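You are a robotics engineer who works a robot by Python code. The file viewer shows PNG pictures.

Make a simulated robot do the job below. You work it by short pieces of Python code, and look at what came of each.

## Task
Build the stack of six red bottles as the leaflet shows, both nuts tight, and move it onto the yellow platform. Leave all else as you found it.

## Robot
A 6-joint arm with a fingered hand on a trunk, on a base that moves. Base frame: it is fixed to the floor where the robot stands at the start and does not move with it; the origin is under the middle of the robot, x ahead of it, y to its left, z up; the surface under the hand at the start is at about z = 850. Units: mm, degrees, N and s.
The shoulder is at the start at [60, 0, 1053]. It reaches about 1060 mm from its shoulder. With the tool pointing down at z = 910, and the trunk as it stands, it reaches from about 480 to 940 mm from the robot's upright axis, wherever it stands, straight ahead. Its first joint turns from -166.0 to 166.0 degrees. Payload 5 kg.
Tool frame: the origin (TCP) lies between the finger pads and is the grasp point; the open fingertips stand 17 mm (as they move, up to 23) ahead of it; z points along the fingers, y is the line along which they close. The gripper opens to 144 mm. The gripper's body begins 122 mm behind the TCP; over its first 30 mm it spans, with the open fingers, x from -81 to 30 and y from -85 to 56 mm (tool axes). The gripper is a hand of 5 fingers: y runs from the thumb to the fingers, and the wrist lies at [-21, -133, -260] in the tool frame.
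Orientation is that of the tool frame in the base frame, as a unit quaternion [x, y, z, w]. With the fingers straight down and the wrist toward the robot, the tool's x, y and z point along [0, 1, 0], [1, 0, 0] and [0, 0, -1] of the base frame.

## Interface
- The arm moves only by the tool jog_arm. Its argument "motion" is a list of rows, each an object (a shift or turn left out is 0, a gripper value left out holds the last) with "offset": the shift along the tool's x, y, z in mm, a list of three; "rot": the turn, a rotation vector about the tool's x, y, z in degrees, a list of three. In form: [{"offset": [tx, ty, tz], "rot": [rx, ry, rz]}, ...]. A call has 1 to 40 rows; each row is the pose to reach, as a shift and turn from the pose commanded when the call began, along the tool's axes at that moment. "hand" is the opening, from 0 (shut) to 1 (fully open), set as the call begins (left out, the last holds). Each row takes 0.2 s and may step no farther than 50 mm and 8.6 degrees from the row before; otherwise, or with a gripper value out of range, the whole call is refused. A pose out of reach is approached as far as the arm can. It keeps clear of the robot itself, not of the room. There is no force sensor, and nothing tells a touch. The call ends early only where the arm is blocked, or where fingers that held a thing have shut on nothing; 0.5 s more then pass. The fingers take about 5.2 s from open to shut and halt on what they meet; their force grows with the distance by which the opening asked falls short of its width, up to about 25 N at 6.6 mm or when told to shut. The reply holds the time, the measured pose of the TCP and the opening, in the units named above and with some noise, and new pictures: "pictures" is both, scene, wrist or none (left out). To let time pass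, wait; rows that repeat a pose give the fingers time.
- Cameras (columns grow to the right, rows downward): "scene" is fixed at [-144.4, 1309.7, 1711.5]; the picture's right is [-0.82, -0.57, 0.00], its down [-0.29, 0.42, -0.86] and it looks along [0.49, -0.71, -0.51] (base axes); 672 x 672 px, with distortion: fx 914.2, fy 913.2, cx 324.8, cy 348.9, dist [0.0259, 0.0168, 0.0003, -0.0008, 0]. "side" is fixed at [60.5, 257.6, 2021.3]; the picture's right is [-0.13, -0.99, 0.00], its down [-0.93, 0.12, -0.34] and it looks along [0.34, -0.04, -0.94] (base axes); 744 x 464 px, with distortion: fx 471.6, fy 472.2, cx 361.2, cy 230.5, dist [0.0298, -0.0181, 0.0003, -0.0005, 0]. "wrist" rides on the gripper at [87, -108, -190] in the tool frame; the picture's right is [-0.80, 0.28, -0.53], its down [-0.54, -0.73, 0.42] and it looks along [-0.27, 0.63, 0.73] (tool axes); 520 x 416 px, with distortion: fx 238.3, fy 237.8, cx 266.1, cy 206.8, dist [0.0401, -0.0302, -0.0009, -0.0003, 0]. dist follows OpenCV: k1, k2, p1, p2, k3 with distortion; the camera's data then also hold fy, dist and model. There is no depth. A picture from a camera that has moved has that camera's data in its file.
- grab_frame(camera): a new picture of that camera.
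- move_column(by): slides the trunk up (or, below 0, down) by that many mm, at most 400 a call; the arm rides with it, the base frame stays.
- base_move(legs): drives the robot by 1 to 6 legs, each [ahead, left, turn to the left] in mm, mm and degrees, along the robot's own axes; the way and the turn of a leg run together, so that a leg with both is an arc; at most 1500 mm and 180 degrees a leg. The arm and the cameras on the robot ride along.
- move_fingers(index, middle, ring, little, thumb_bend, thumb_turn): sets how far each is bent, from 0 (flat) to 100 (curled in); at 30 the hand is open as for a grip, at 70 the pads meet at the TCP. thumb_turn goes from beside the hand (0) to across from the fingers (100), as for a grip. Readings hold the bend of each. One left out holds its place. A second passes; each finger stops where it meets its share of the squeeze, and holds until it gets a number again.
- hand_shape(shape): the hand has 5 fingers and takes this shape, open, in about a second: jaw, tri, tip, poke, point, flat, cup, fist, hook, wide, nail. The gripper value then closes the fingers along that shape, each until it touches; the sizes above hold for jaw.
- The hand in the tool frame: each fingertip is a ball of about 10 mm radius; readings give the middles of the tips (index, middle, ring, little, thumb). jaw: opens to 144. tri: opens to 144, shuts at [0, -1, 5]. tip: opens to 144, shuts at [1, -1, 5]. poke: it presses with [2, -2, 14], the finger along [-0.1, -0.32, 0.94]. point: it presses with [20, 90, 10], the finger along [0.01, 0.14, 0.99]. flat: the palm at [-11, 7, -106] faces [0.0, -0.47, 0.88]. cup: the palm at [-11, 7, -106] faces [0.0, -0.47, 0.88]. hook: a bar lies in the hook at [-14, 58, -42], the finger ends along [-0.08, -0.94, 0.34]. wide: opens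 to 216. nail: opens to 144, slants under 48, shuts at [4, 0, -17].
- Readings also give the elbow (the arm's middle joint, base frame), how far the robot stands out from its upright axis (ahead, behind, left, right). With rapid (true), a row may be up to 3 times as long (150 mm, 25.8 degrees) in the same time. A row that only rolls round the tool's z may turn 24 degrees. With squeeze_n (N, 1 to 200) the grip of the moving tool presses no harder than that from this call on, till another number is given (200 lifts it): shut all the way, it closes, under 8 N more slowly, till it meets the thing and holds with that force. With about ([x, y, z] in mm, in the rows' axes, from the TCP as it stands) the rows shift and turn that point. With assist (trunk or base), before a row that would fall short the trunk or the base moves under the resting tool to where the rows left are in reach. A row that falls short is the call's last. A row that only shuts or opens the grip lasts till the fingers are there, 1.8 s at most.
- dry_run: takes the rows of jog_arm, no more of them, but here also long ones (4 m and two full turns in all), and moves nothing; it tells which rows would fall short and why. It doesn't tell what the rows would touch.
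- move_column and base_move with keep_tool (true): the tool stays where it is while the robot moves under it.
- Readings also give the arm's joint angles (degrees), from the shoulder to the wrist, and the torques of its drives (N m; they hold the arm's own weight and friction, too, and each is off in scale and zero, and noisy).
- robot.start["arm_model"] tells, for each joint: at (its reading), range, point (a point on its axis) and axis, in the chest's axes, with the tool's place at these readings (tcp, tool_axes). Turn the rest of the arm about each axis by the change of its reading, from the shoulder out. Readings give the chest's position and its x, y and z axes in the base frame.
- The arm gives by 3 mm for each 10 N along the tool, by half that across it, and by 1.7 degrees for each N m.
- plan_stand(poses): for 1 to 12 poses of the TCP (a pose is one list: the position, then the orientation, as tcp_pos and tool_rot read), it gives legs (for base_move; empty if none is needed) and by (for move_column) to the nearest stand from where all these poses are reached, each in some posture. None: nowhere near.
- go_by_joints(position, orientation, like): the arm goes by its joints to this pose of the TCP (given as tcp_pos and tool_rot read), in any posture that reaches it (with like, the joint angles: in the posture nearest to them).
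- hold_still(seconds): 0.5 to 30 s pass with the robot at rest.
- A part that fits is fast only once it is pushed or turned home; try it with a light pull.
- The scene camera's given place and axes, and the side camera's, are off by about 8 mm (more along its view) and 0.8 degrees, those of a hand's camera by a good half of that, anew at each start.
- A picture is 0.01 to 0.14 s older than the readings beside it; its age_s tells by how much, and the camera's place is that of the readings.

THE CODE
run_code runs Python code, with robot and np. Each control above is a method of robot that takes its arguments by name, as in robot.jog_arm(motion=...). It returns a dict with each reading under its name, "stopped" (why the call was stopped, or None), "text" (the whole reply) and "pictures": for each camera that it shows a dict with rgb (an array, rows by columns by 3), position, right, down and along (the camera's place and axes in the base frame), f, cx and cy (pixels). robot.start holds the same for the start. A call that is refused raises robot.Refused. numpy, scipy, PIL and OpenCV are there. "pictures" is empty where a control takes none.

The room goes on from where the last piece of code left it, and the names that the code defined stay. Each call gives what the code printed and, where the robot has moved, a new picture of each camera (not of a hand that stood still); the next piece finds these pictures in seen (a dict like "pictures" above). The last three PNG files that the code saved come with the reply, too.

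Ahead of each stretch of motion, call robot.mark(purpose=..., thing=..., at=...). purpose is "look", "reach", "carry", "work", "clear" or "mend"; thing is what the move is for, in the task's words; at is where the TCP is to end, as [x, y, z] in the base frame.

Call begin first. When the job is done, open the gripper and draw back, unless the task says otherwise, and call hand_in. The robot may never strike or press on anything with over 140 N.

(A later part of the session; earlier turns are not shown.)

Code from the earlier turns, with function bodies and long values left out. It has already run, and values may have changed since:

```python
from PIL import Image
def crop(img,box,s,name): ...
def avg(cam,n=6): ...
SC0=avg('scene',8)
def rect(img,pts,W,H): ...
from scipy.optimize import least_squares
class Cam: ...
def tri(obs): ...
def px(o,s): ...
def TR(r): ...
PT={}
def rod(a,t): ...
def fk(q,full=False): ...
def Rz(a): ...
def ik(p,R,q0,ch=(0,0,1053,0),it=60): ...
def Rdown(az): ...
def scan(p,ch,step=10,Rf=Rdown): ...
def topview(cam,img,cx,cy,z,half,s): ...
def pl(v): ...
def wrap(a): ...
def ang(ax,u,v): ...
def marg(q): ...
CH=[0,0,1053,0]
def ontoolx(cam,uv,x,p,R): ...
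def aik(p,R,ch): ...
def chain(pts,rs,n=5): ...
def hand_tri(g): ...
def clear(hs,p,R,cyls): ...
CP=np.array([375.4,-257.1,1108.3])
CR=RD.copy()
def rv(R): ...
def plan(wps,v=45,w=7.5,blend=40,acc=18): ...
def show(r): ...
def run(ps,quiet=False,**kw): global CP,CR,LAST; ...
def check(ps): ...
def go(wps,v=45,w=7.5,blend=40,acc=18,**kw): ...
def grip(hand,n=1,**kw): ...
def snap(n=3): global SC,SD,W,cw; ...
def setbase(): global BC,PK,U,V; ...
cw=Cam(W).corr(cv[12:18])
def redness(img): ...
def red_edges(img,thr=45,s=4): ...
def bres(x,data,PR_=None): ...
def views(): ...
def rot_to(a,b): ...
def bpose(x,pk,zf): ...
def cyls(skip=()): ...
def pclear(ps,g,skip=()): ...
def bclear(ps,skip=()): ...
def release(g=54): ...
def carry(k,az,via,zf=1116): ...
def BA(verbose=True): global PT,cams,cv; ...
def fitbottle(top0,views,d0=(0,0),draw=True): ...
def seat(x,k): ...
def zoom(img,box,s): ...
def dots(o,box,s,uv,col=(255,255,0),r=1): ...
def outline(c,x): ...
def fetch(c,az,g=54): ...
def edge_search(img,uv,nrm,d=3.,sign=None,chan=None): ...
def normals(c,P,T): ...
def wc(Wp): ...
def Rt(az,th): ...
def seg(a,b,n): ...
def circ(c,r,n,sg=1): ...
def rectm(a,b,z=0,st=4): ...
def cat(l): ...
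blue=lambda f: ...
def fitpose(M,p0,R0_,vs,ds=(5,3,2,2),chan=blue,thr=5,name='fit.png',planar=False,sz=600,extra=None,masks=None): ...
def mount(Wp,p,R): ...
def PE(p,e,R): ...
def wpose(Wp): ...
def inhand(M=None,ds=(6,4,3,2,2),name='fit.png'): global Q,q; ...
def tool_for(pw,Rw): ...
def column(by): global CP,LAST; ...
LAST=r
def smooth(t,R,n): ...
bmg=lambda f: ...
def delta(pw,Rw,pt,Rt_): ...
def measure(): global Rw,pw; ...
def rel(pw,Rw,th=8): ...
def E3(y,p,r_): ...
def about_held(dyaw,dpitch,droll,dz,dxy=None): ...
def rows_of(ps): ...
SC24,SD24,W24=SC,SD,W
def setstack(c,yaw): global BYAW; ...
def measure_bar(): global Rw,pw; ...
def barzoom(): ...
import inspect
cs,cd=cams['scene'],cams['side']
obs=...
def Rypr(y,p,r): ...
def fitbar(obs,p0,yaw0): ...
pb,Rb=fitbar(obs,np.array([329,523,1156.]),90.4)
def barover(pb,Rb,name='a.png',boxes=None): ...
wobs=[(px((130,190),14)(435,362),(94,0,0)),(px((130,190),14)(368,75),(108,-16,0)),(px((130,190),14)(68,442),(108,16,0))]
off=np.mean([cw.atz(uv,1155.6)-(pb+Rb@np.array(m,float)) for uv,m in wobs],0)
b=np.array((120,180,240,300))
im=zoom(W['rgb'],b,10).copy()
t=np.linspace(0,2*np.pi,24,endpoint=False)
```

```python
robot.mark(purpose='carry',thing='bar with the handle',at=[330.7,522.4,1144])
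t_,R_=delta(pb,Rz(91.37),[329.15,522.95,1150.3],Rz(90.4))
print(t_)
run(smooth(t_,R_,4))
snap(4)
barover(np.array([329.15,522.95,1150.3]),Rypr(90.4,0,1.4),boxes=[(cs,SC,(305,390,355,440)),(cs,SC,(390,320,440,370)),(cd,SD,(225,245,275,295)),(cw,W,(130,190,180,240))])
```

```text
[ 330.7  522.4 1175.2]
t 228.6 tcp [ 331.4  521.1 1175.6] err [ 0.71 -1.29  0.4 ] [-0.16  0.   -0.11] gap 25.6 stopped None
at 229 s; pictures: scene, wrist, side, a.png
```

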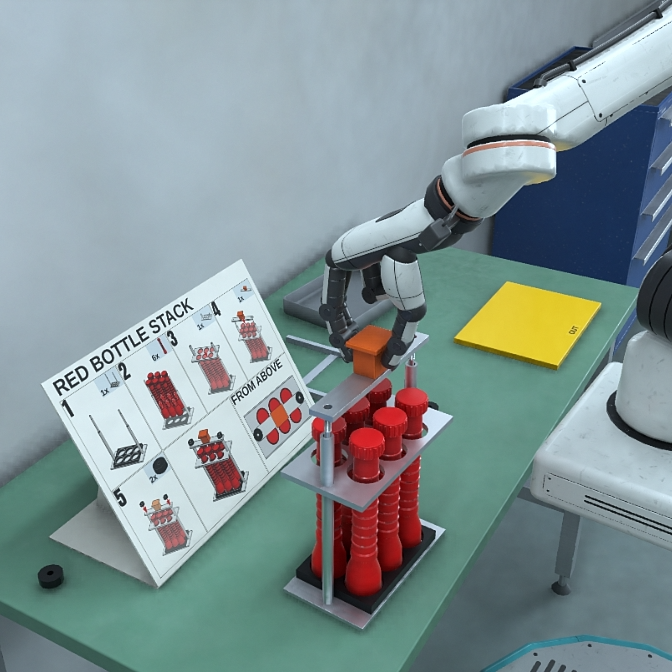

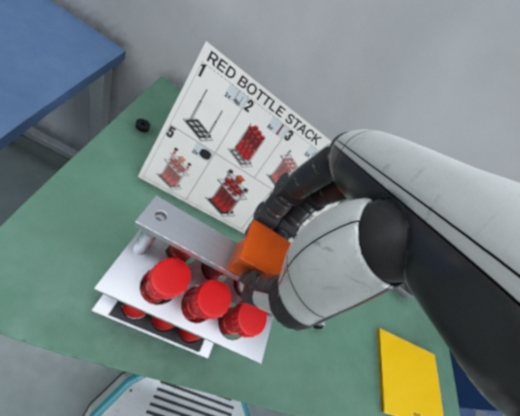

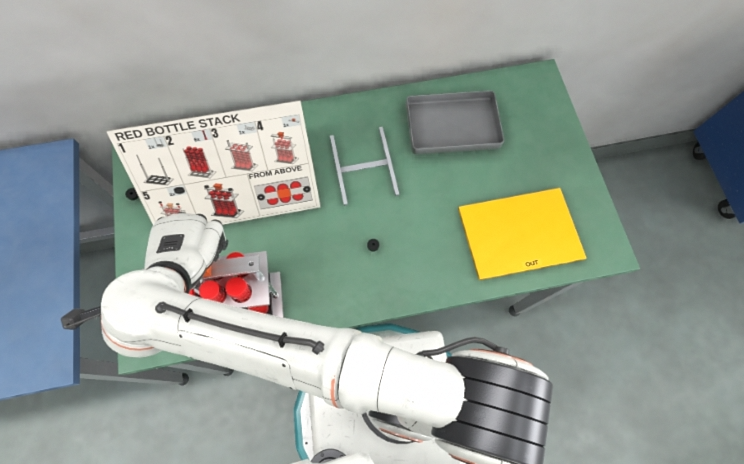

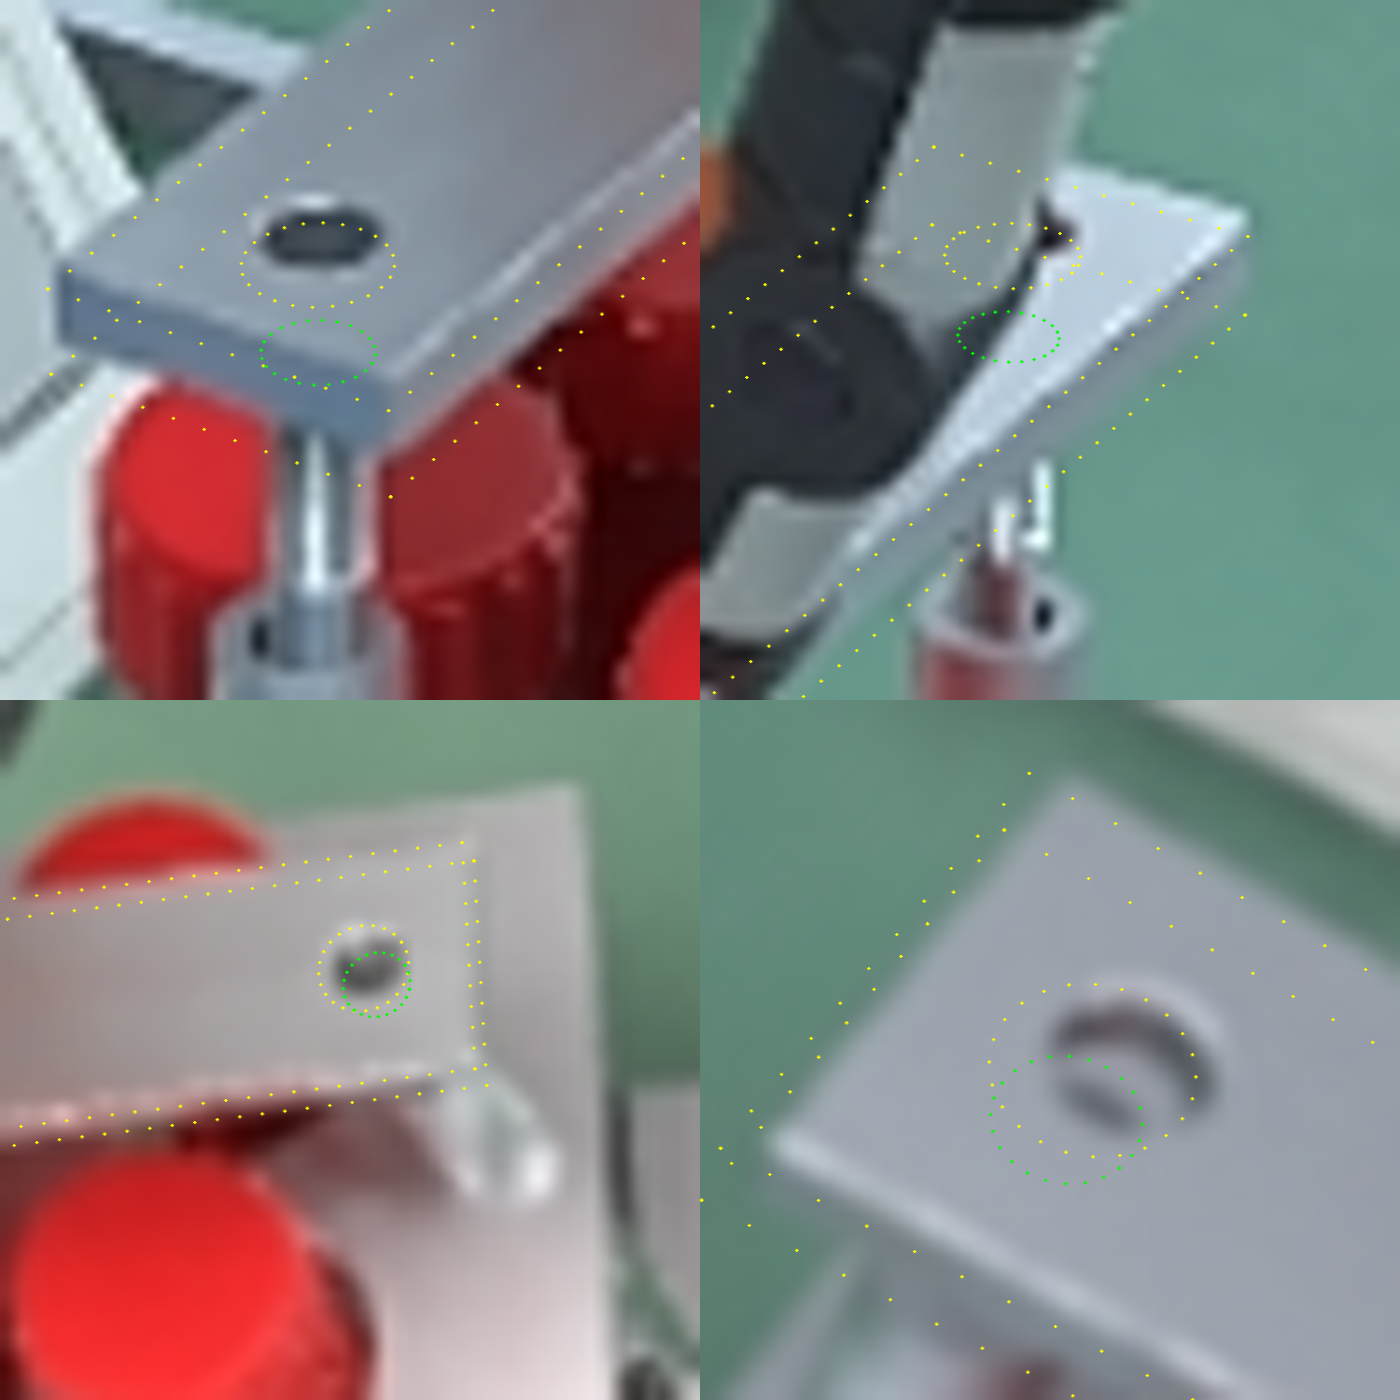

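```python
obs=[(cs,px((305,390),14)(322,236),(94,0,0)),(cs,px((305,390),14)(57,268),(108,-16,0)),(cs,px((305,390),14)(384,388),(108,16,0)),
     (cs,px((390,320),14)(548,214),(-108,16,0)),
     (cd,px((225,245),14)(367,267),(-94,0,0)),(cd,px((225,245),14)(463,141),(-108,-16,0)),(cd,px((225,245),14)(482,366),(-108,16,0))]
pb,Rb=fitbar(obs,np.array([329,523,1151.5]),90.4)
for uv,m in wobs: print(cw.atz(uv,pb[2]), pb+Rb@np.array(m,float))
```

```text
[ 329.25  522.12 1152.01   90.32    0.04    0.99] [-0.09  0.36 -0.46 -0.3   0.51 -0.01  0.38  0.15 -0.03 -0.25  0.16 -0.24 -0.29 -0.08  0.01  0.3   0.1 ]
L [ 328.73  616.12 1151.94] R [ 329.77  428.13 1152.08]
[ 329.5  615.1 1152. ] [ 328.7  616.1 1151.9]
[ 344.5  628.9 1152. ] [ 344.7  630.2 1151.7]
[ 313.6  628.8 1152. ] [ 312.7  630.  1152.2]
at 229 s; pictures: none, as the robot has not moved
```

```python
run(smooth(CP+[0,0.4,-11],CR,5))
snap(4)
barover(np.array([329.15,522.95,1141]),Rypr(90.4,0,1.0),boxes=[(cs,SC,(305,390,355,440)),(cs,SC,(390,320,440,370)),(cd,SD,(225,245,275,295)),(cw,W,(130,190,180,240))])
```

```text
t 229.8 tcp [ 331.3  522.4 1163.7] err [ 0.61 -0.39 -0.5 ] [-0.24  0.08 -0.11] gap 25.4 stopped None
at 230 s; pictures: scene, wrist, side, a.png
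```

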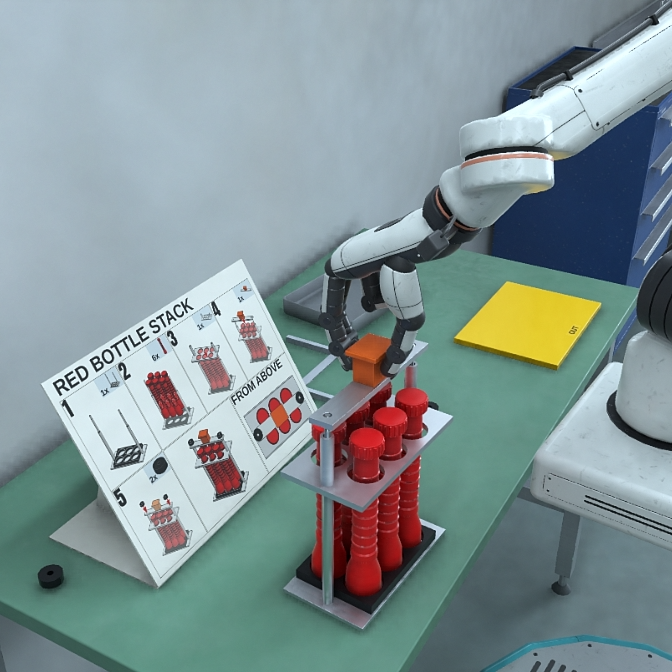

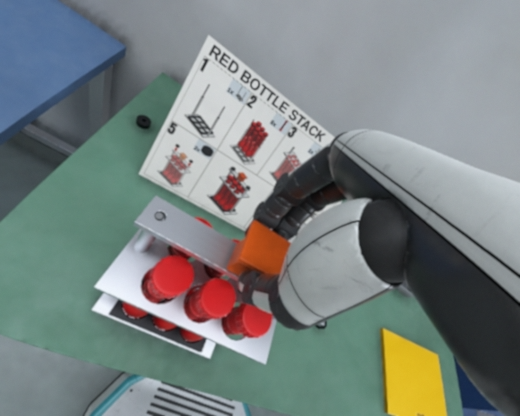

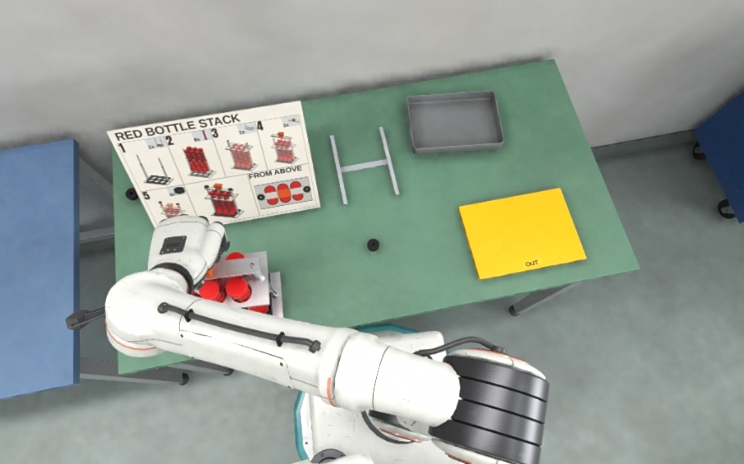

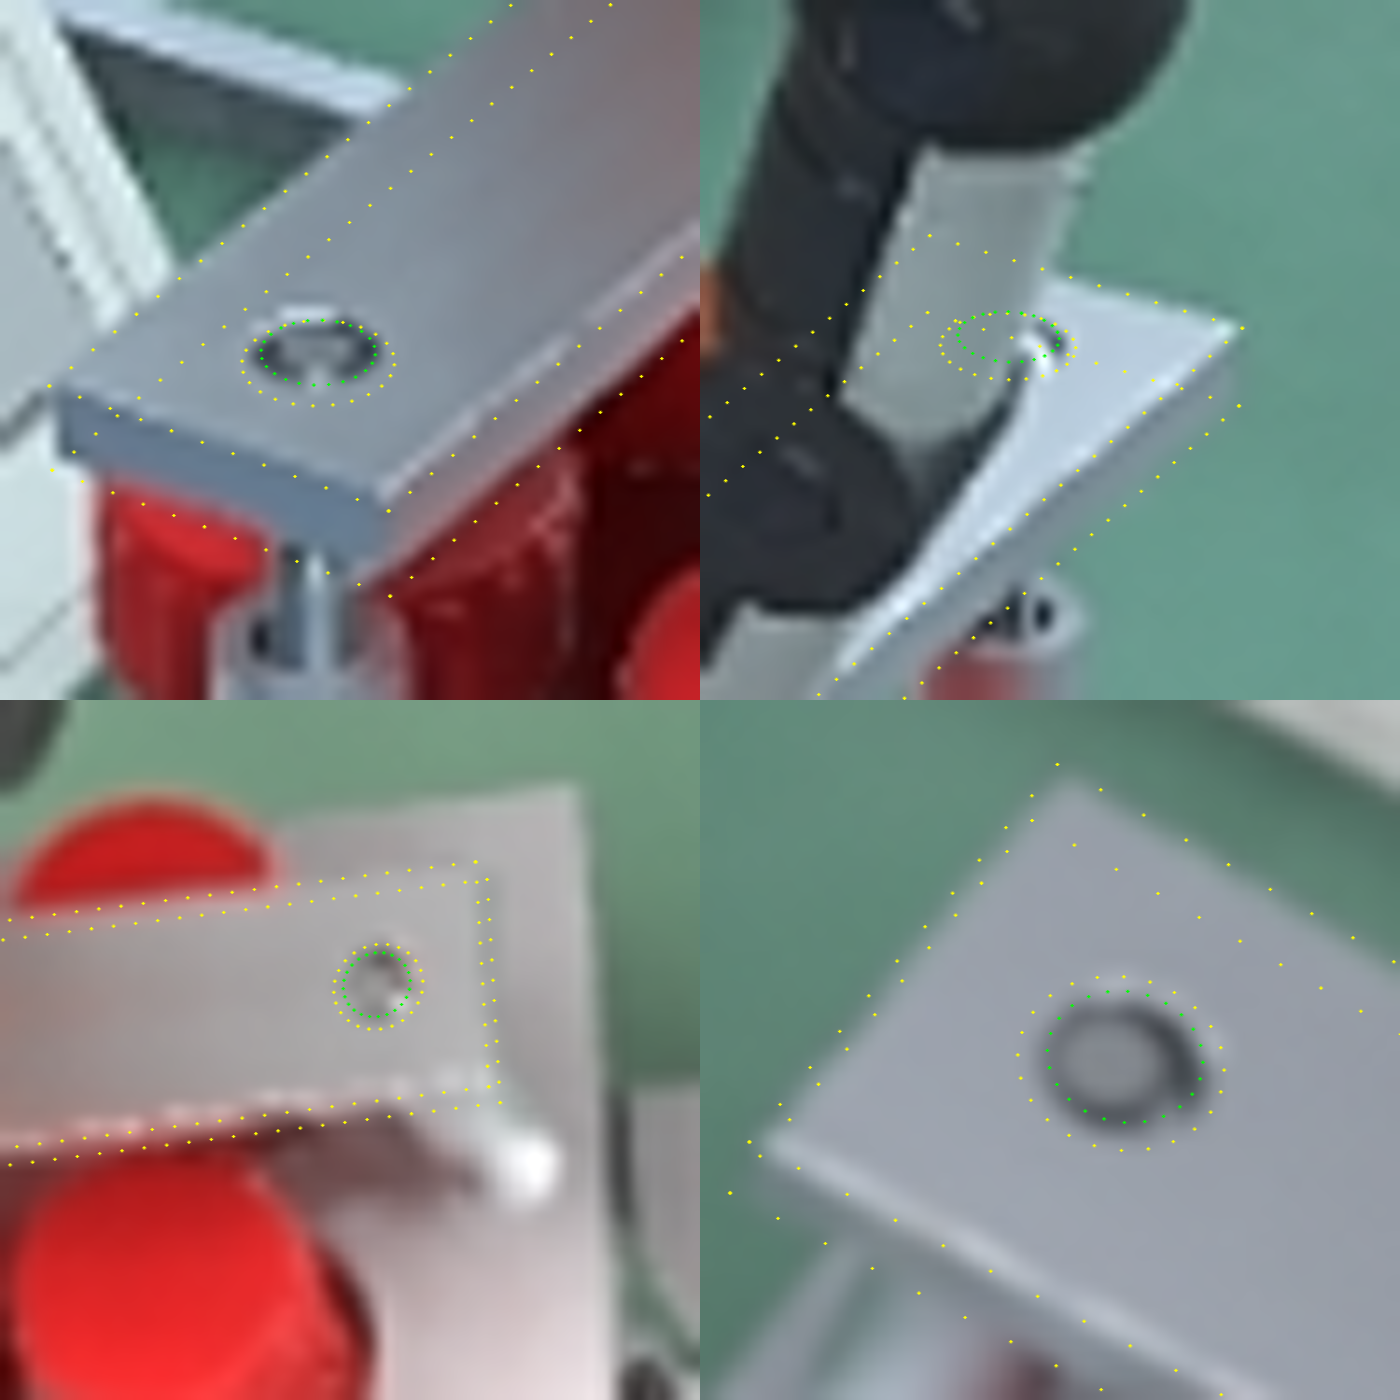

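```python
run(smooth(CP+[0,0.2,-22],CR,6))
snap(4)
barover(np.array([329.15,522.95,1119]),Rypr(90.4,0,0),boxes=[(cs,SC,(305,400,355,450)),(cs,SC,(385,330,435,380)),(cd,SD,(225,245,275,295)),(cw,W,(130,190,180,240))])
```

```text
t 231.4 tcp [ 332.1  522.8 1151.5] err [ 1.41 -0.19  9.3 ] [ 0.08 -0.24  0.05] gap 25.9 stopped None
at 231 s; pictures: scene, wrist, side, a.png
```

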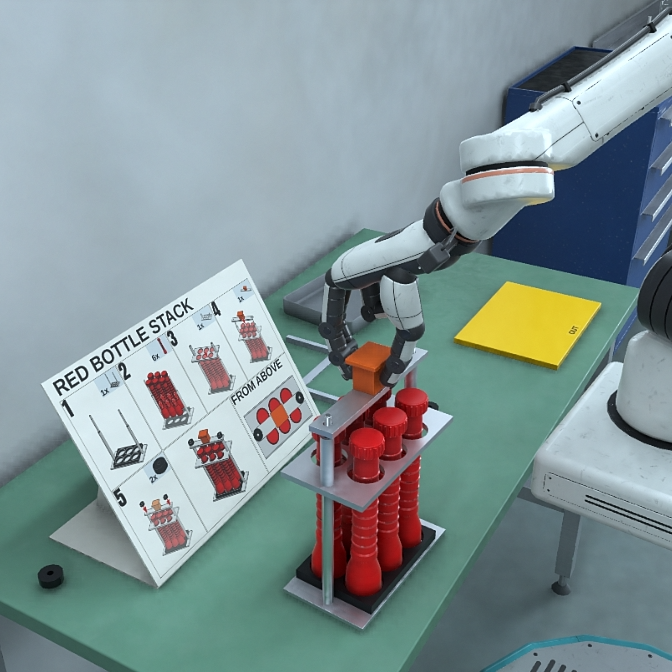

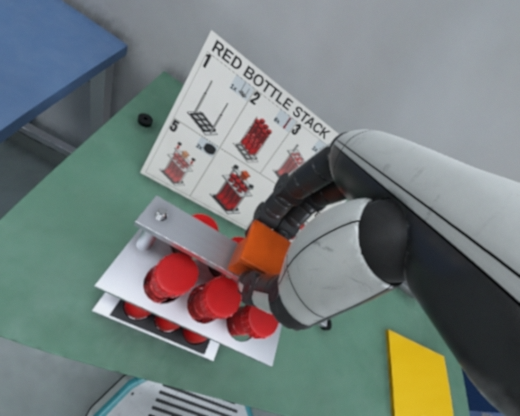

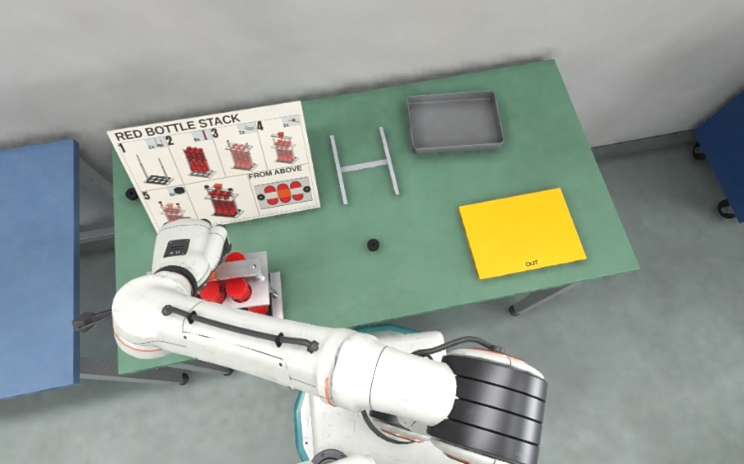

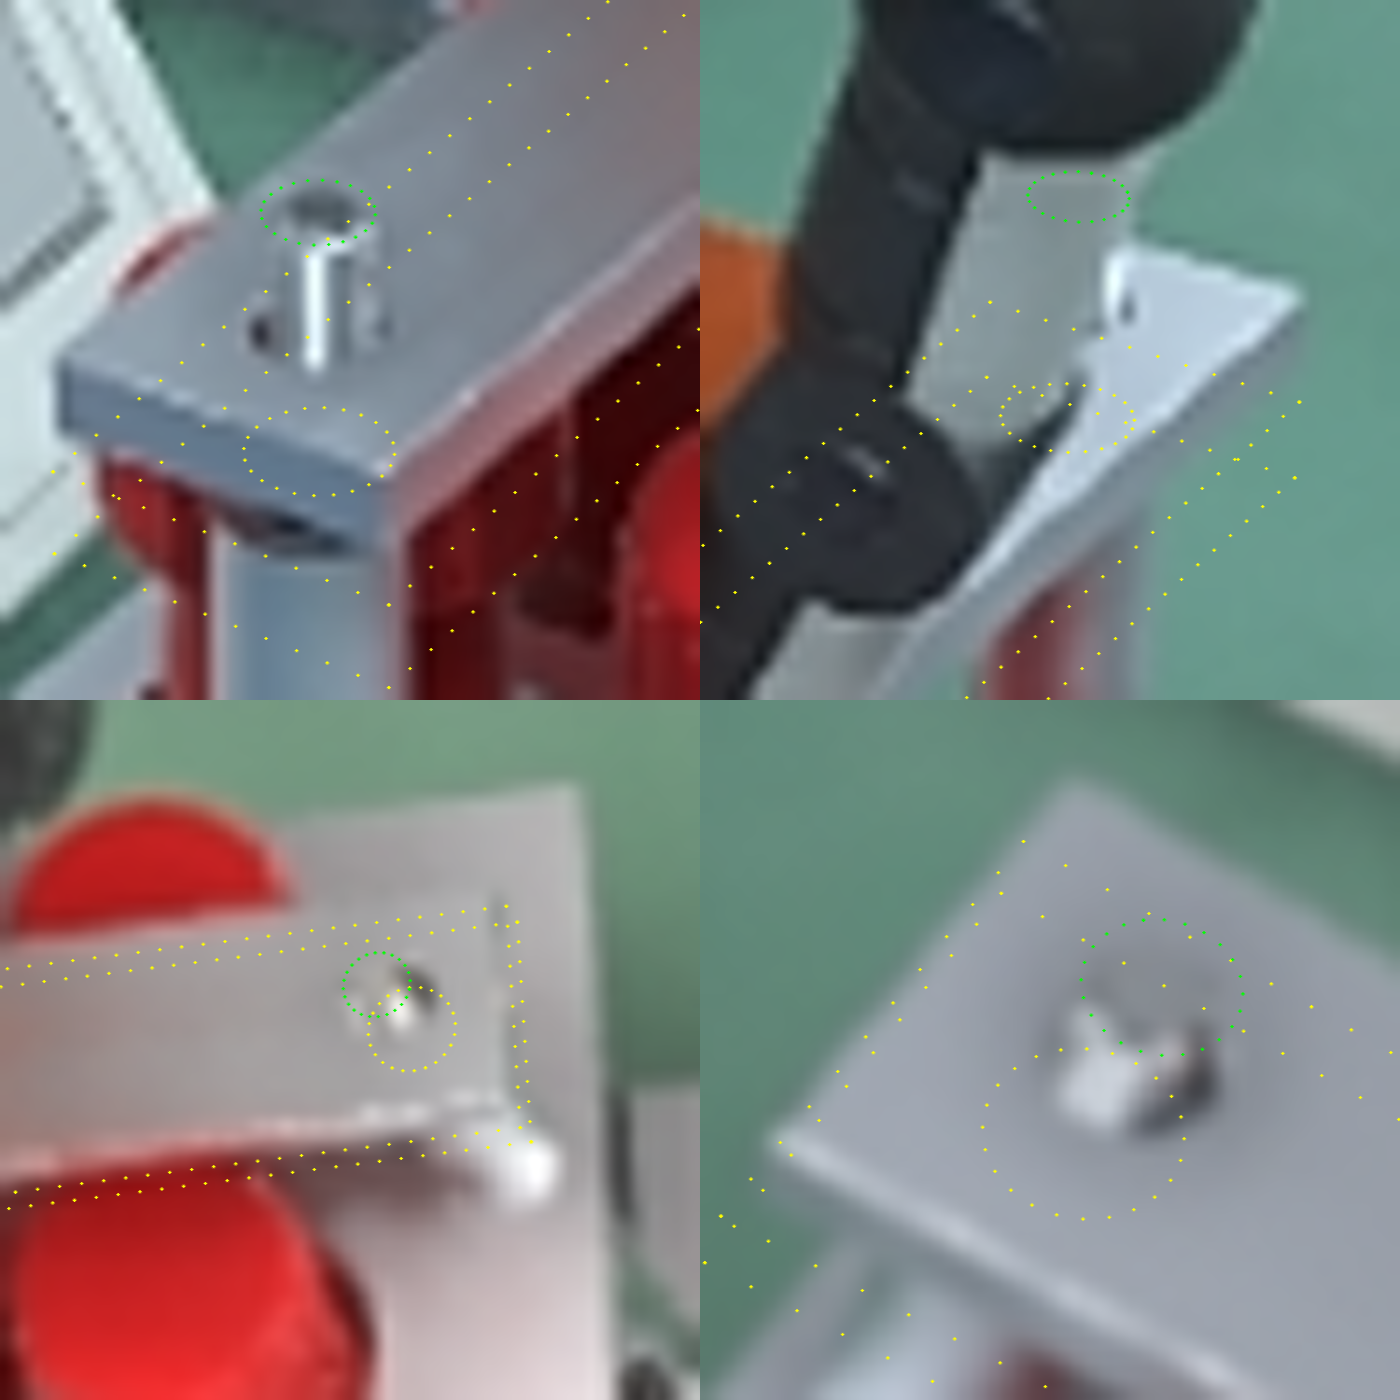

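```python
print(LAST['text'])
print({k:v for k,v in LAST.items() if k not in('text','pictures')})
print(aik(CP,CR,CH)[0])
print([j['range'] for j in robot.start['arm_model']['joints']] if 'joints' in robot.start['arm_model'] else robot.start['arm_model'])
print(robot.dry_run(motion=[{'offset':[0,0,0]},{'offset':[0,0,5]},{'offset':[0,0,10]}])['text'])
```

```text
time_s: 231.4
tcp_pos: [332.1, 522.8, 1151.5]
tool_rot: [0.708, 0.706, 0.002, 0.001]
finger_gap: 25.9
shape: tri
bend: [64.0, 64.0, 100.0, 100.0, 63.0, 100.0]
fingertips: [[12.0, 21.2, 5.4], [-12.3, 20.8, 4.9], [-35.2, -7.2, -92.3], [-52.2, -8.5, -99.8], [0.3, -24.6, 4.0]]
joint angles: [-67.3, -12.5, 0.0, 123.5, -59.6, 70.3, 66.2]
joint torques: [0.96, -5.75, 0.48, -9.57, -0.35, -0.61, -0.02]
elbow: [43.4, 134.5, 1520.6]
joints allow a turn about the tool's z of: [170.0, -40.0]
trunk travel left (down, up): [-577.0, 13.0]
robot x, y, heading: [-1.3, 168.1, -0.2]
stands out: [410.0, 319.0, 458.0, 319.0]
chest position: [-0.4, 171.0, 1168.1]
chest axes: [[1.0, -0.0001, 0.0005], [0.0001, 1.0, -0.0005], [-0.0005, 0.0005, 1.0]]
{'stopped': None, 'time_s': 231.4, 'tcp_pos': [332.1, 522.8, 1151.5], 'tool_rot': [0.708, 0.706, 0.002, 0.001], 'finger_gap': 25.9, 'shape': 'tri', 'bend': [64.0, 64.0, 100.0, 100.0, 63.0, 100.0], 'fingertips': [[12.0, 21.2, 5.4], [-12.3, 20.8, 4.9], [-35.2, -7.2, -92.3], [-52.2, -8.5, -99.8], [0.3, -24.6, 4.0]], 'joint angles': [-67.3, -12.5, 0.0, 123.5, -59.6, 70.3, 66.2], 'joint torques': [0.96, -5.75, 0.48, -9.57, -0.35, -0.61, -0.02], 'elbow': [43.4, 134.5, 1520.6], "joints allow a turn about the tool's z of": [170.0, -40.0], 'trunk travel left (down, up)': [-577.0, 13.0], 'robot x, y, heading': [-1.3, 168.1, -0.2], 'stands out': [410.0, 319.0, 458.0, 319.0], 'chest position': [-0.4, 171.0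, 1168.1], 'chest axes': [[1.0, -0.0001, 0.0005], [0.0001, 1.0, -0.0005], [-0.0005, 0.0005, 1.0]]}
[-67.5 -12.1 124.5 -59.6  69.3  67.5]
{'at': [56.75, -18.99, 0.0, 118.82, 14.04, 73.62, -88.77], 'range': [[-164.0, 164.0], [-84.0, 118.0], [0.0, 0.0], [2.0, 147.0], [-164.0, 164.0], [-164.0, 164.0], [-172.0, 172.0]], 'point': [[59.9, 0.1, -171.4], [59.9, 0.1, 0.2], [41.0, 29.0, 100.6], [17.1, 65.4, 347.5], [91.7, -48.4, 363.6], [242.4, -278.3, 316.0], [284.5, -278.3, 260.1]], 'axis': [[0.0001, -0.0001, -1.0], [0.8363, 0.5483, 0.0], [0.0, 0.0, 0.0], [0.8363, 0.5483, 0.0], [0.5403, -0.824, -0.1707], [0.9924, 0.0185, 0.1216], [0.6018, -0.0002, -0.7986]], 'slides': [False, False, False, False, False, False, False], 'tcp': [375.7, -257.0, 55.8], 'tool_axes': [[0.0001, 1.0, -0.0002], [1.0, -0.0001, 0.0], [0.0, -0.0002, -1.0]]}
every row is in reach
fingertips at the last pose, as now bent (base frame): [[352.0, 535.0, 1127.0], [352.0, 511.0, 1127.0], [324.0, 487.0, 1225.0], [323.0, 471.0, 1232.0], [307.0, 523.0, 1128.0]]
at 231 s; pictures: scene, wrist, side
```

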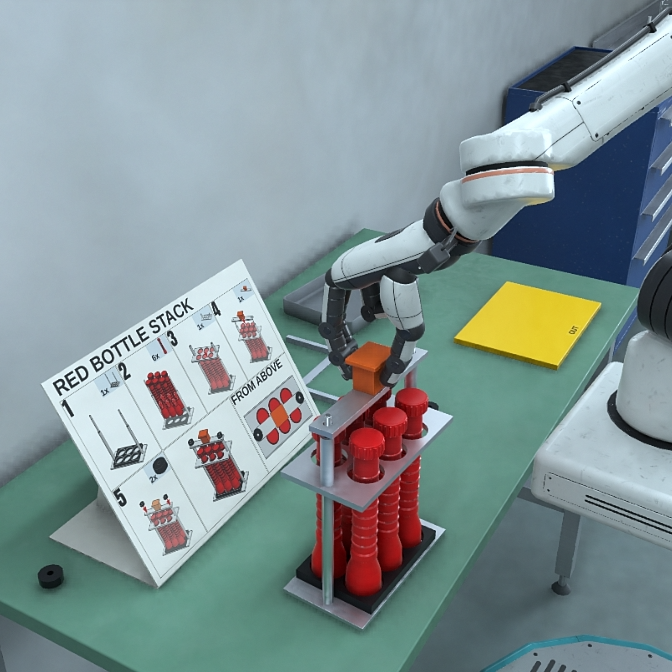

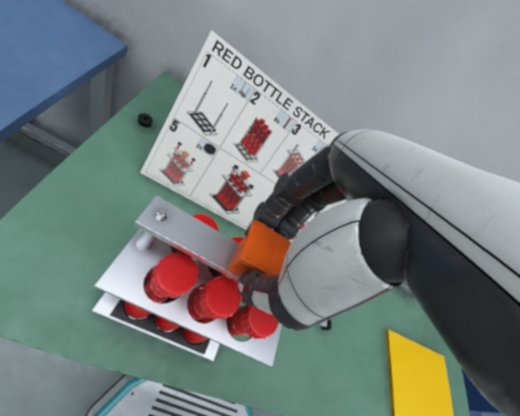

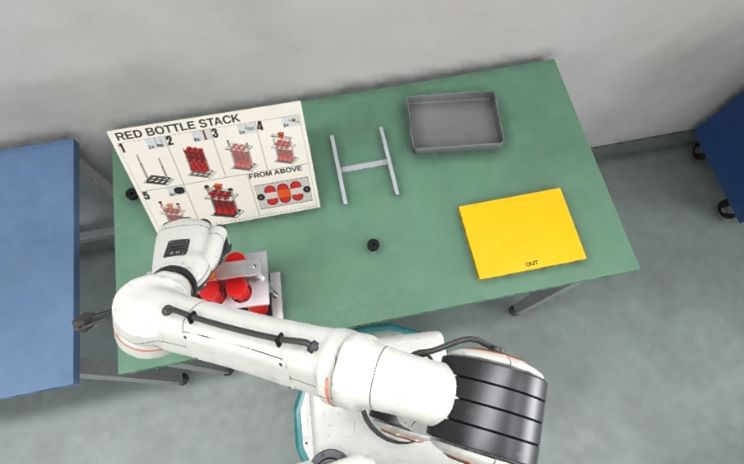

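```python
print(robot.start['joint angles'],robot.start['joint torques'],robot.start['tcp_pos'])
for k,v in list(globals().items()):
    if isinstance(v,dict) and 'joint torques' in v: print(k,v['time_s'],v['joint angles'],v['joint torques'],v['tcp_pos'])
snap(6)
Image.fromarray(zoom(SC['rgb'],(295,320,445,470),9)).save('a.png')
Image.fromarray(zoom(W['rgb'],(110,180,290,350),7)).save('b.png')
```

```text
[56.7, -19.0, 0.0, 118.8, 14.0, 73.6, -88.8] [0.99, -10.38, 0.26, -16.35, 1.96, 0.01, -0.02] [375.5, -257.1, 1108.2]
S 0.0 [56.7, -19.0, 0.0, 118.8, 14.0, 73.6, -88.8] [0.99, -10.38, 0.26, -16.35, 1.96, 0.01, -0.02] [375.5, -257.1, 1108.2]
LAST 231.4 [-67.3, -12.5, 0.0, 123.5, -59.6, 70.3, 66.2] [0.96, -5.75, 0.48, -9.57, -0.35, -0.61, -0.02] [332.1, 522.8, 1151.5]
at 231 s; pictures: a.png, b.png
```

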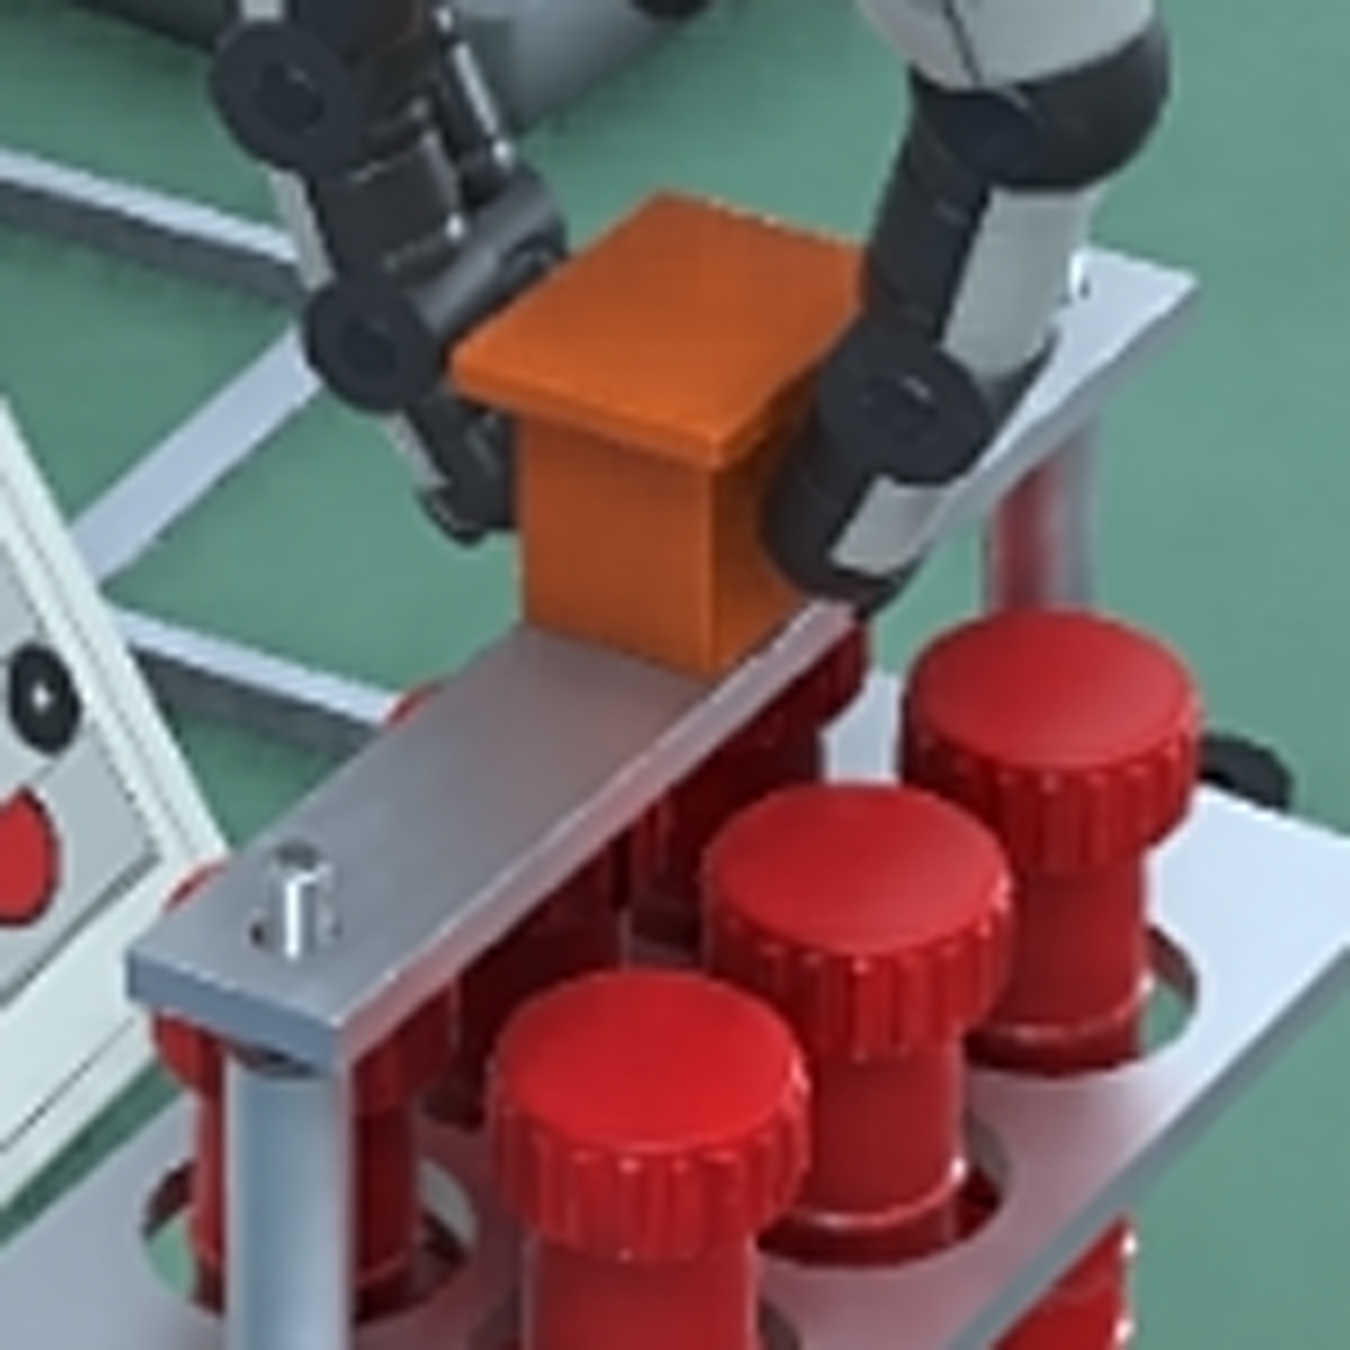

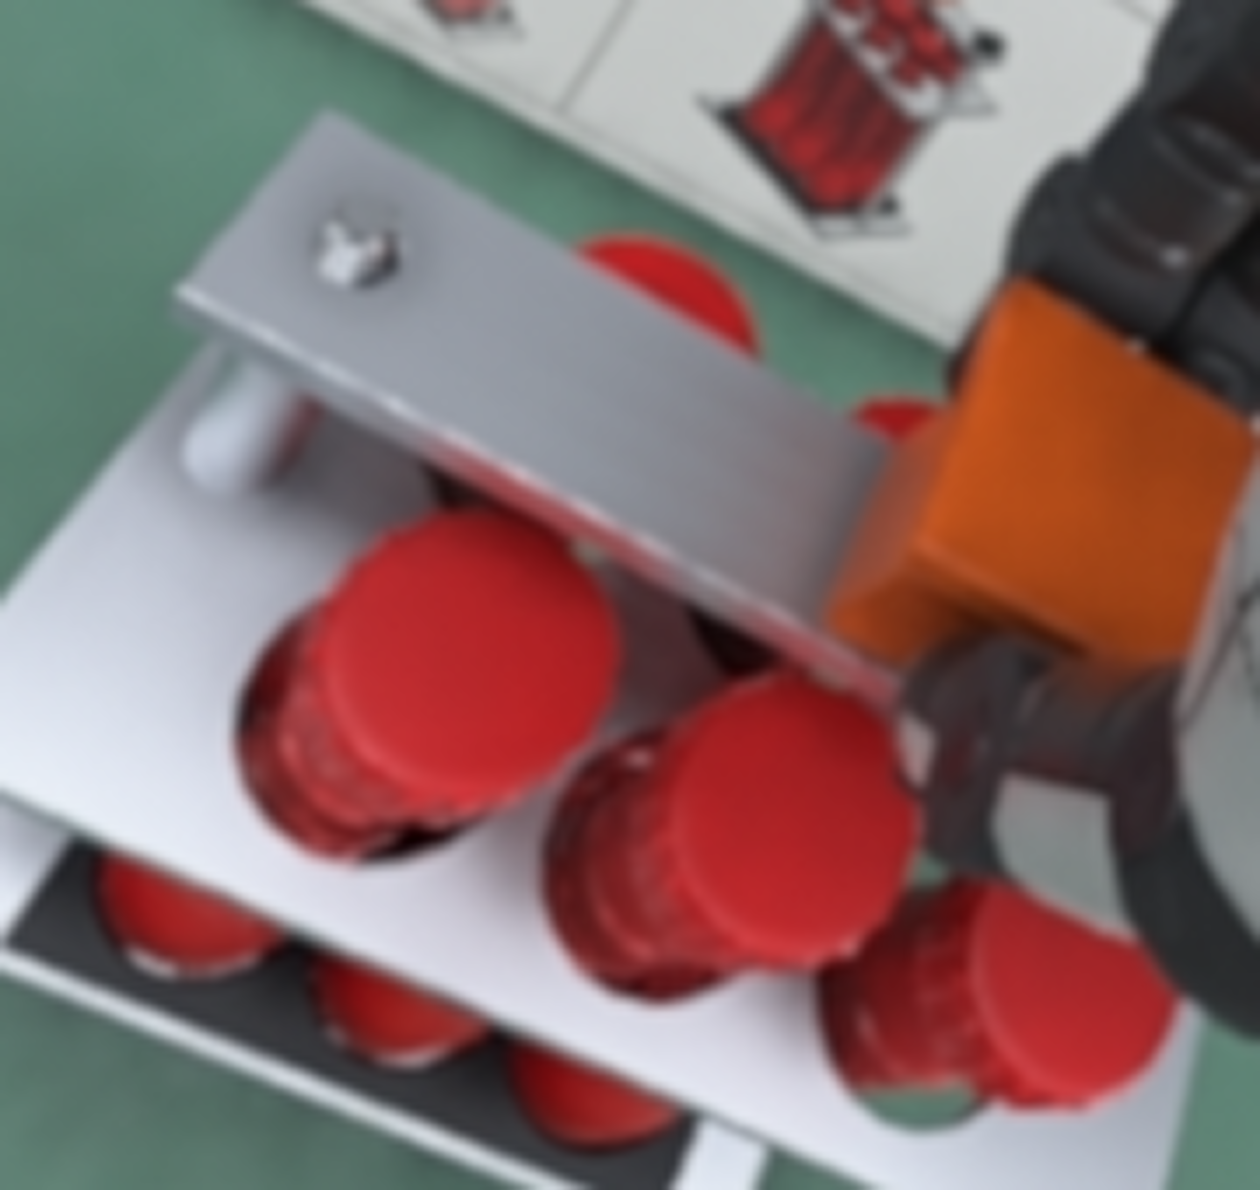

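```python
robot.mark(purpose='mend',thing='bar with the handle',at=[330.2,523.3,1142.5])
run(smooth(np.array([330.2,523.4,1151.0]),CR,4))
print(LAST['joint torques'])
snap(6)
def holezoom():
    Image.fromarray(np.vstack([np.hstack([zoom(SC['rgb'],(310,408,345,443),20),zoom(SC['rgb'],(395,335,430,370),20)]),np.hstack([zoom(SD['rgb'],(235,250,270,285),20),zoom(W['rgb'],(143,198,178,233),20)])])).save('a.png')
holezoom()
```

```text
t 232.4 tcp [ 330.1  523.2 1151.4] err [-0.1 -0.2  0.4] [-0.08  0.08  0.05] gap 25.0 stopped None
[0.49, -13.5, 0.87, -17.15, -1.97, -0.86, 0.04]
at 232 s; pictures: scene, wrist, side, a.png
```

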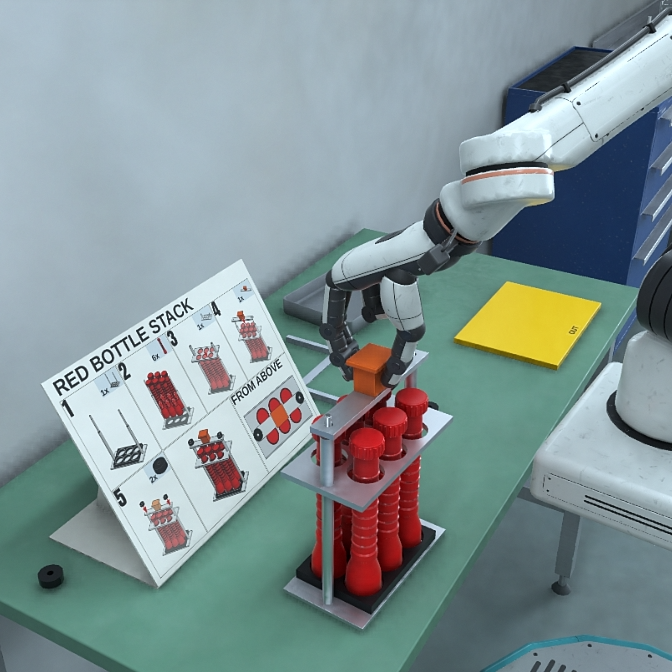

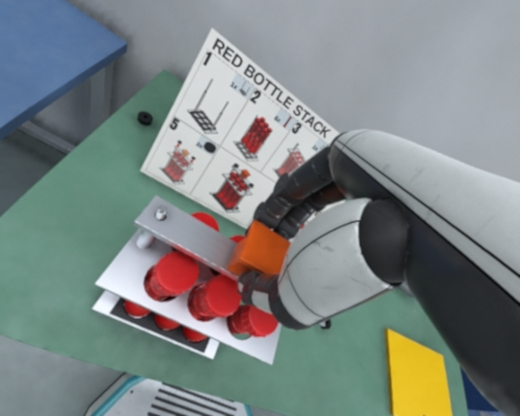

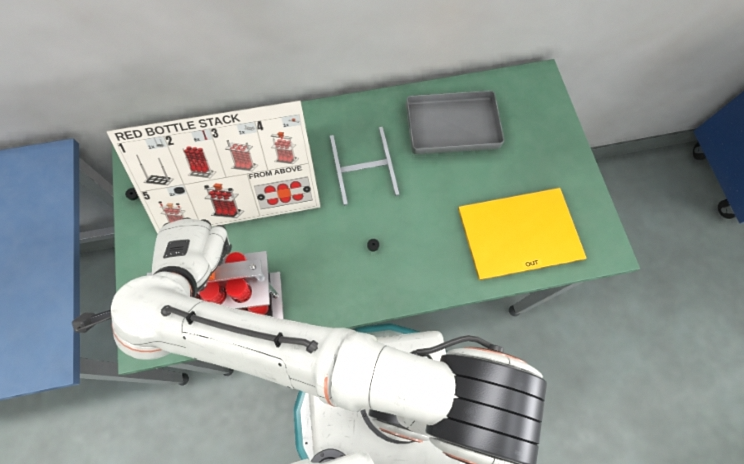

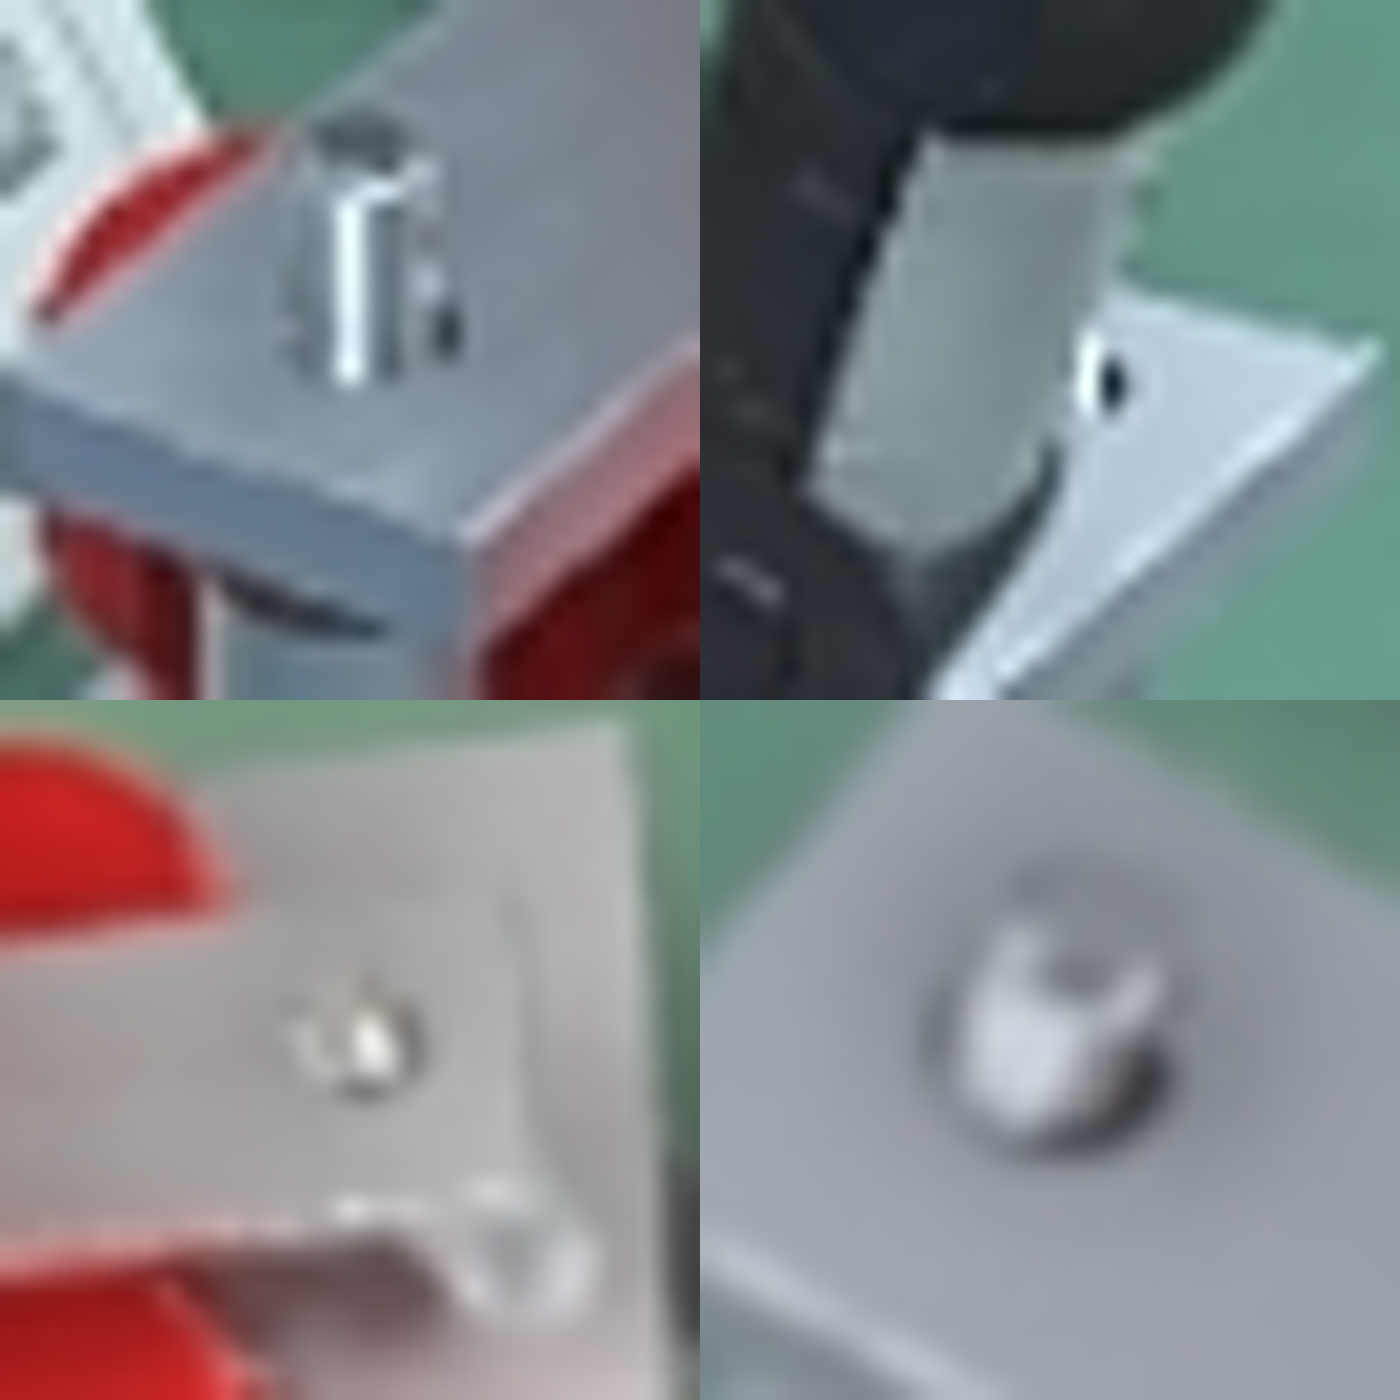

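```python
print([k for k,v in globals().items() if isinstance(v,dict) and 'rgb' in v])
p0=cs.proj(np.array([312.4,611.8,1120.])); p1=cs.proj(np.array([328.8,425.3,1120.])); p2=cs.proj(PT['rodL_top']-[0,0,22]); p3=cs.proj(PT['rodR_top']-[0,0,22])
o=[]
for I,p in ((SC0,p0),(SC0,p1),(SC24,p2),(SC24,p3)):
    x,y=int(p[0]),int(p[1]); o.append(zoom(I['rgb'],(x-11,y-28,x+11,y+32),16))
Image.fromarray(np.hstack(o)).save('a.png')
```

```text
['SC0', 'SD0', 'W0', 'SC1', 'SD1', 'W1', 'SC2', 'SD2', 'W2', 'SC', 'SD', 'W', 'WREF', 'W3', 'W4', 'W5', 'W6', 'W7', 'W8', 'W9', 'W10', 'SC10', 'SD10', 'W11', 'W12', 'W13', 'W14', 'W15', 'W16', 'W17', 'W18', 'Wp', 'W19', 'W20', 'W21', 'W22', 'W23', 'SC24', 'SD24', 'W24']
at 232 s; pictures: a.png
```

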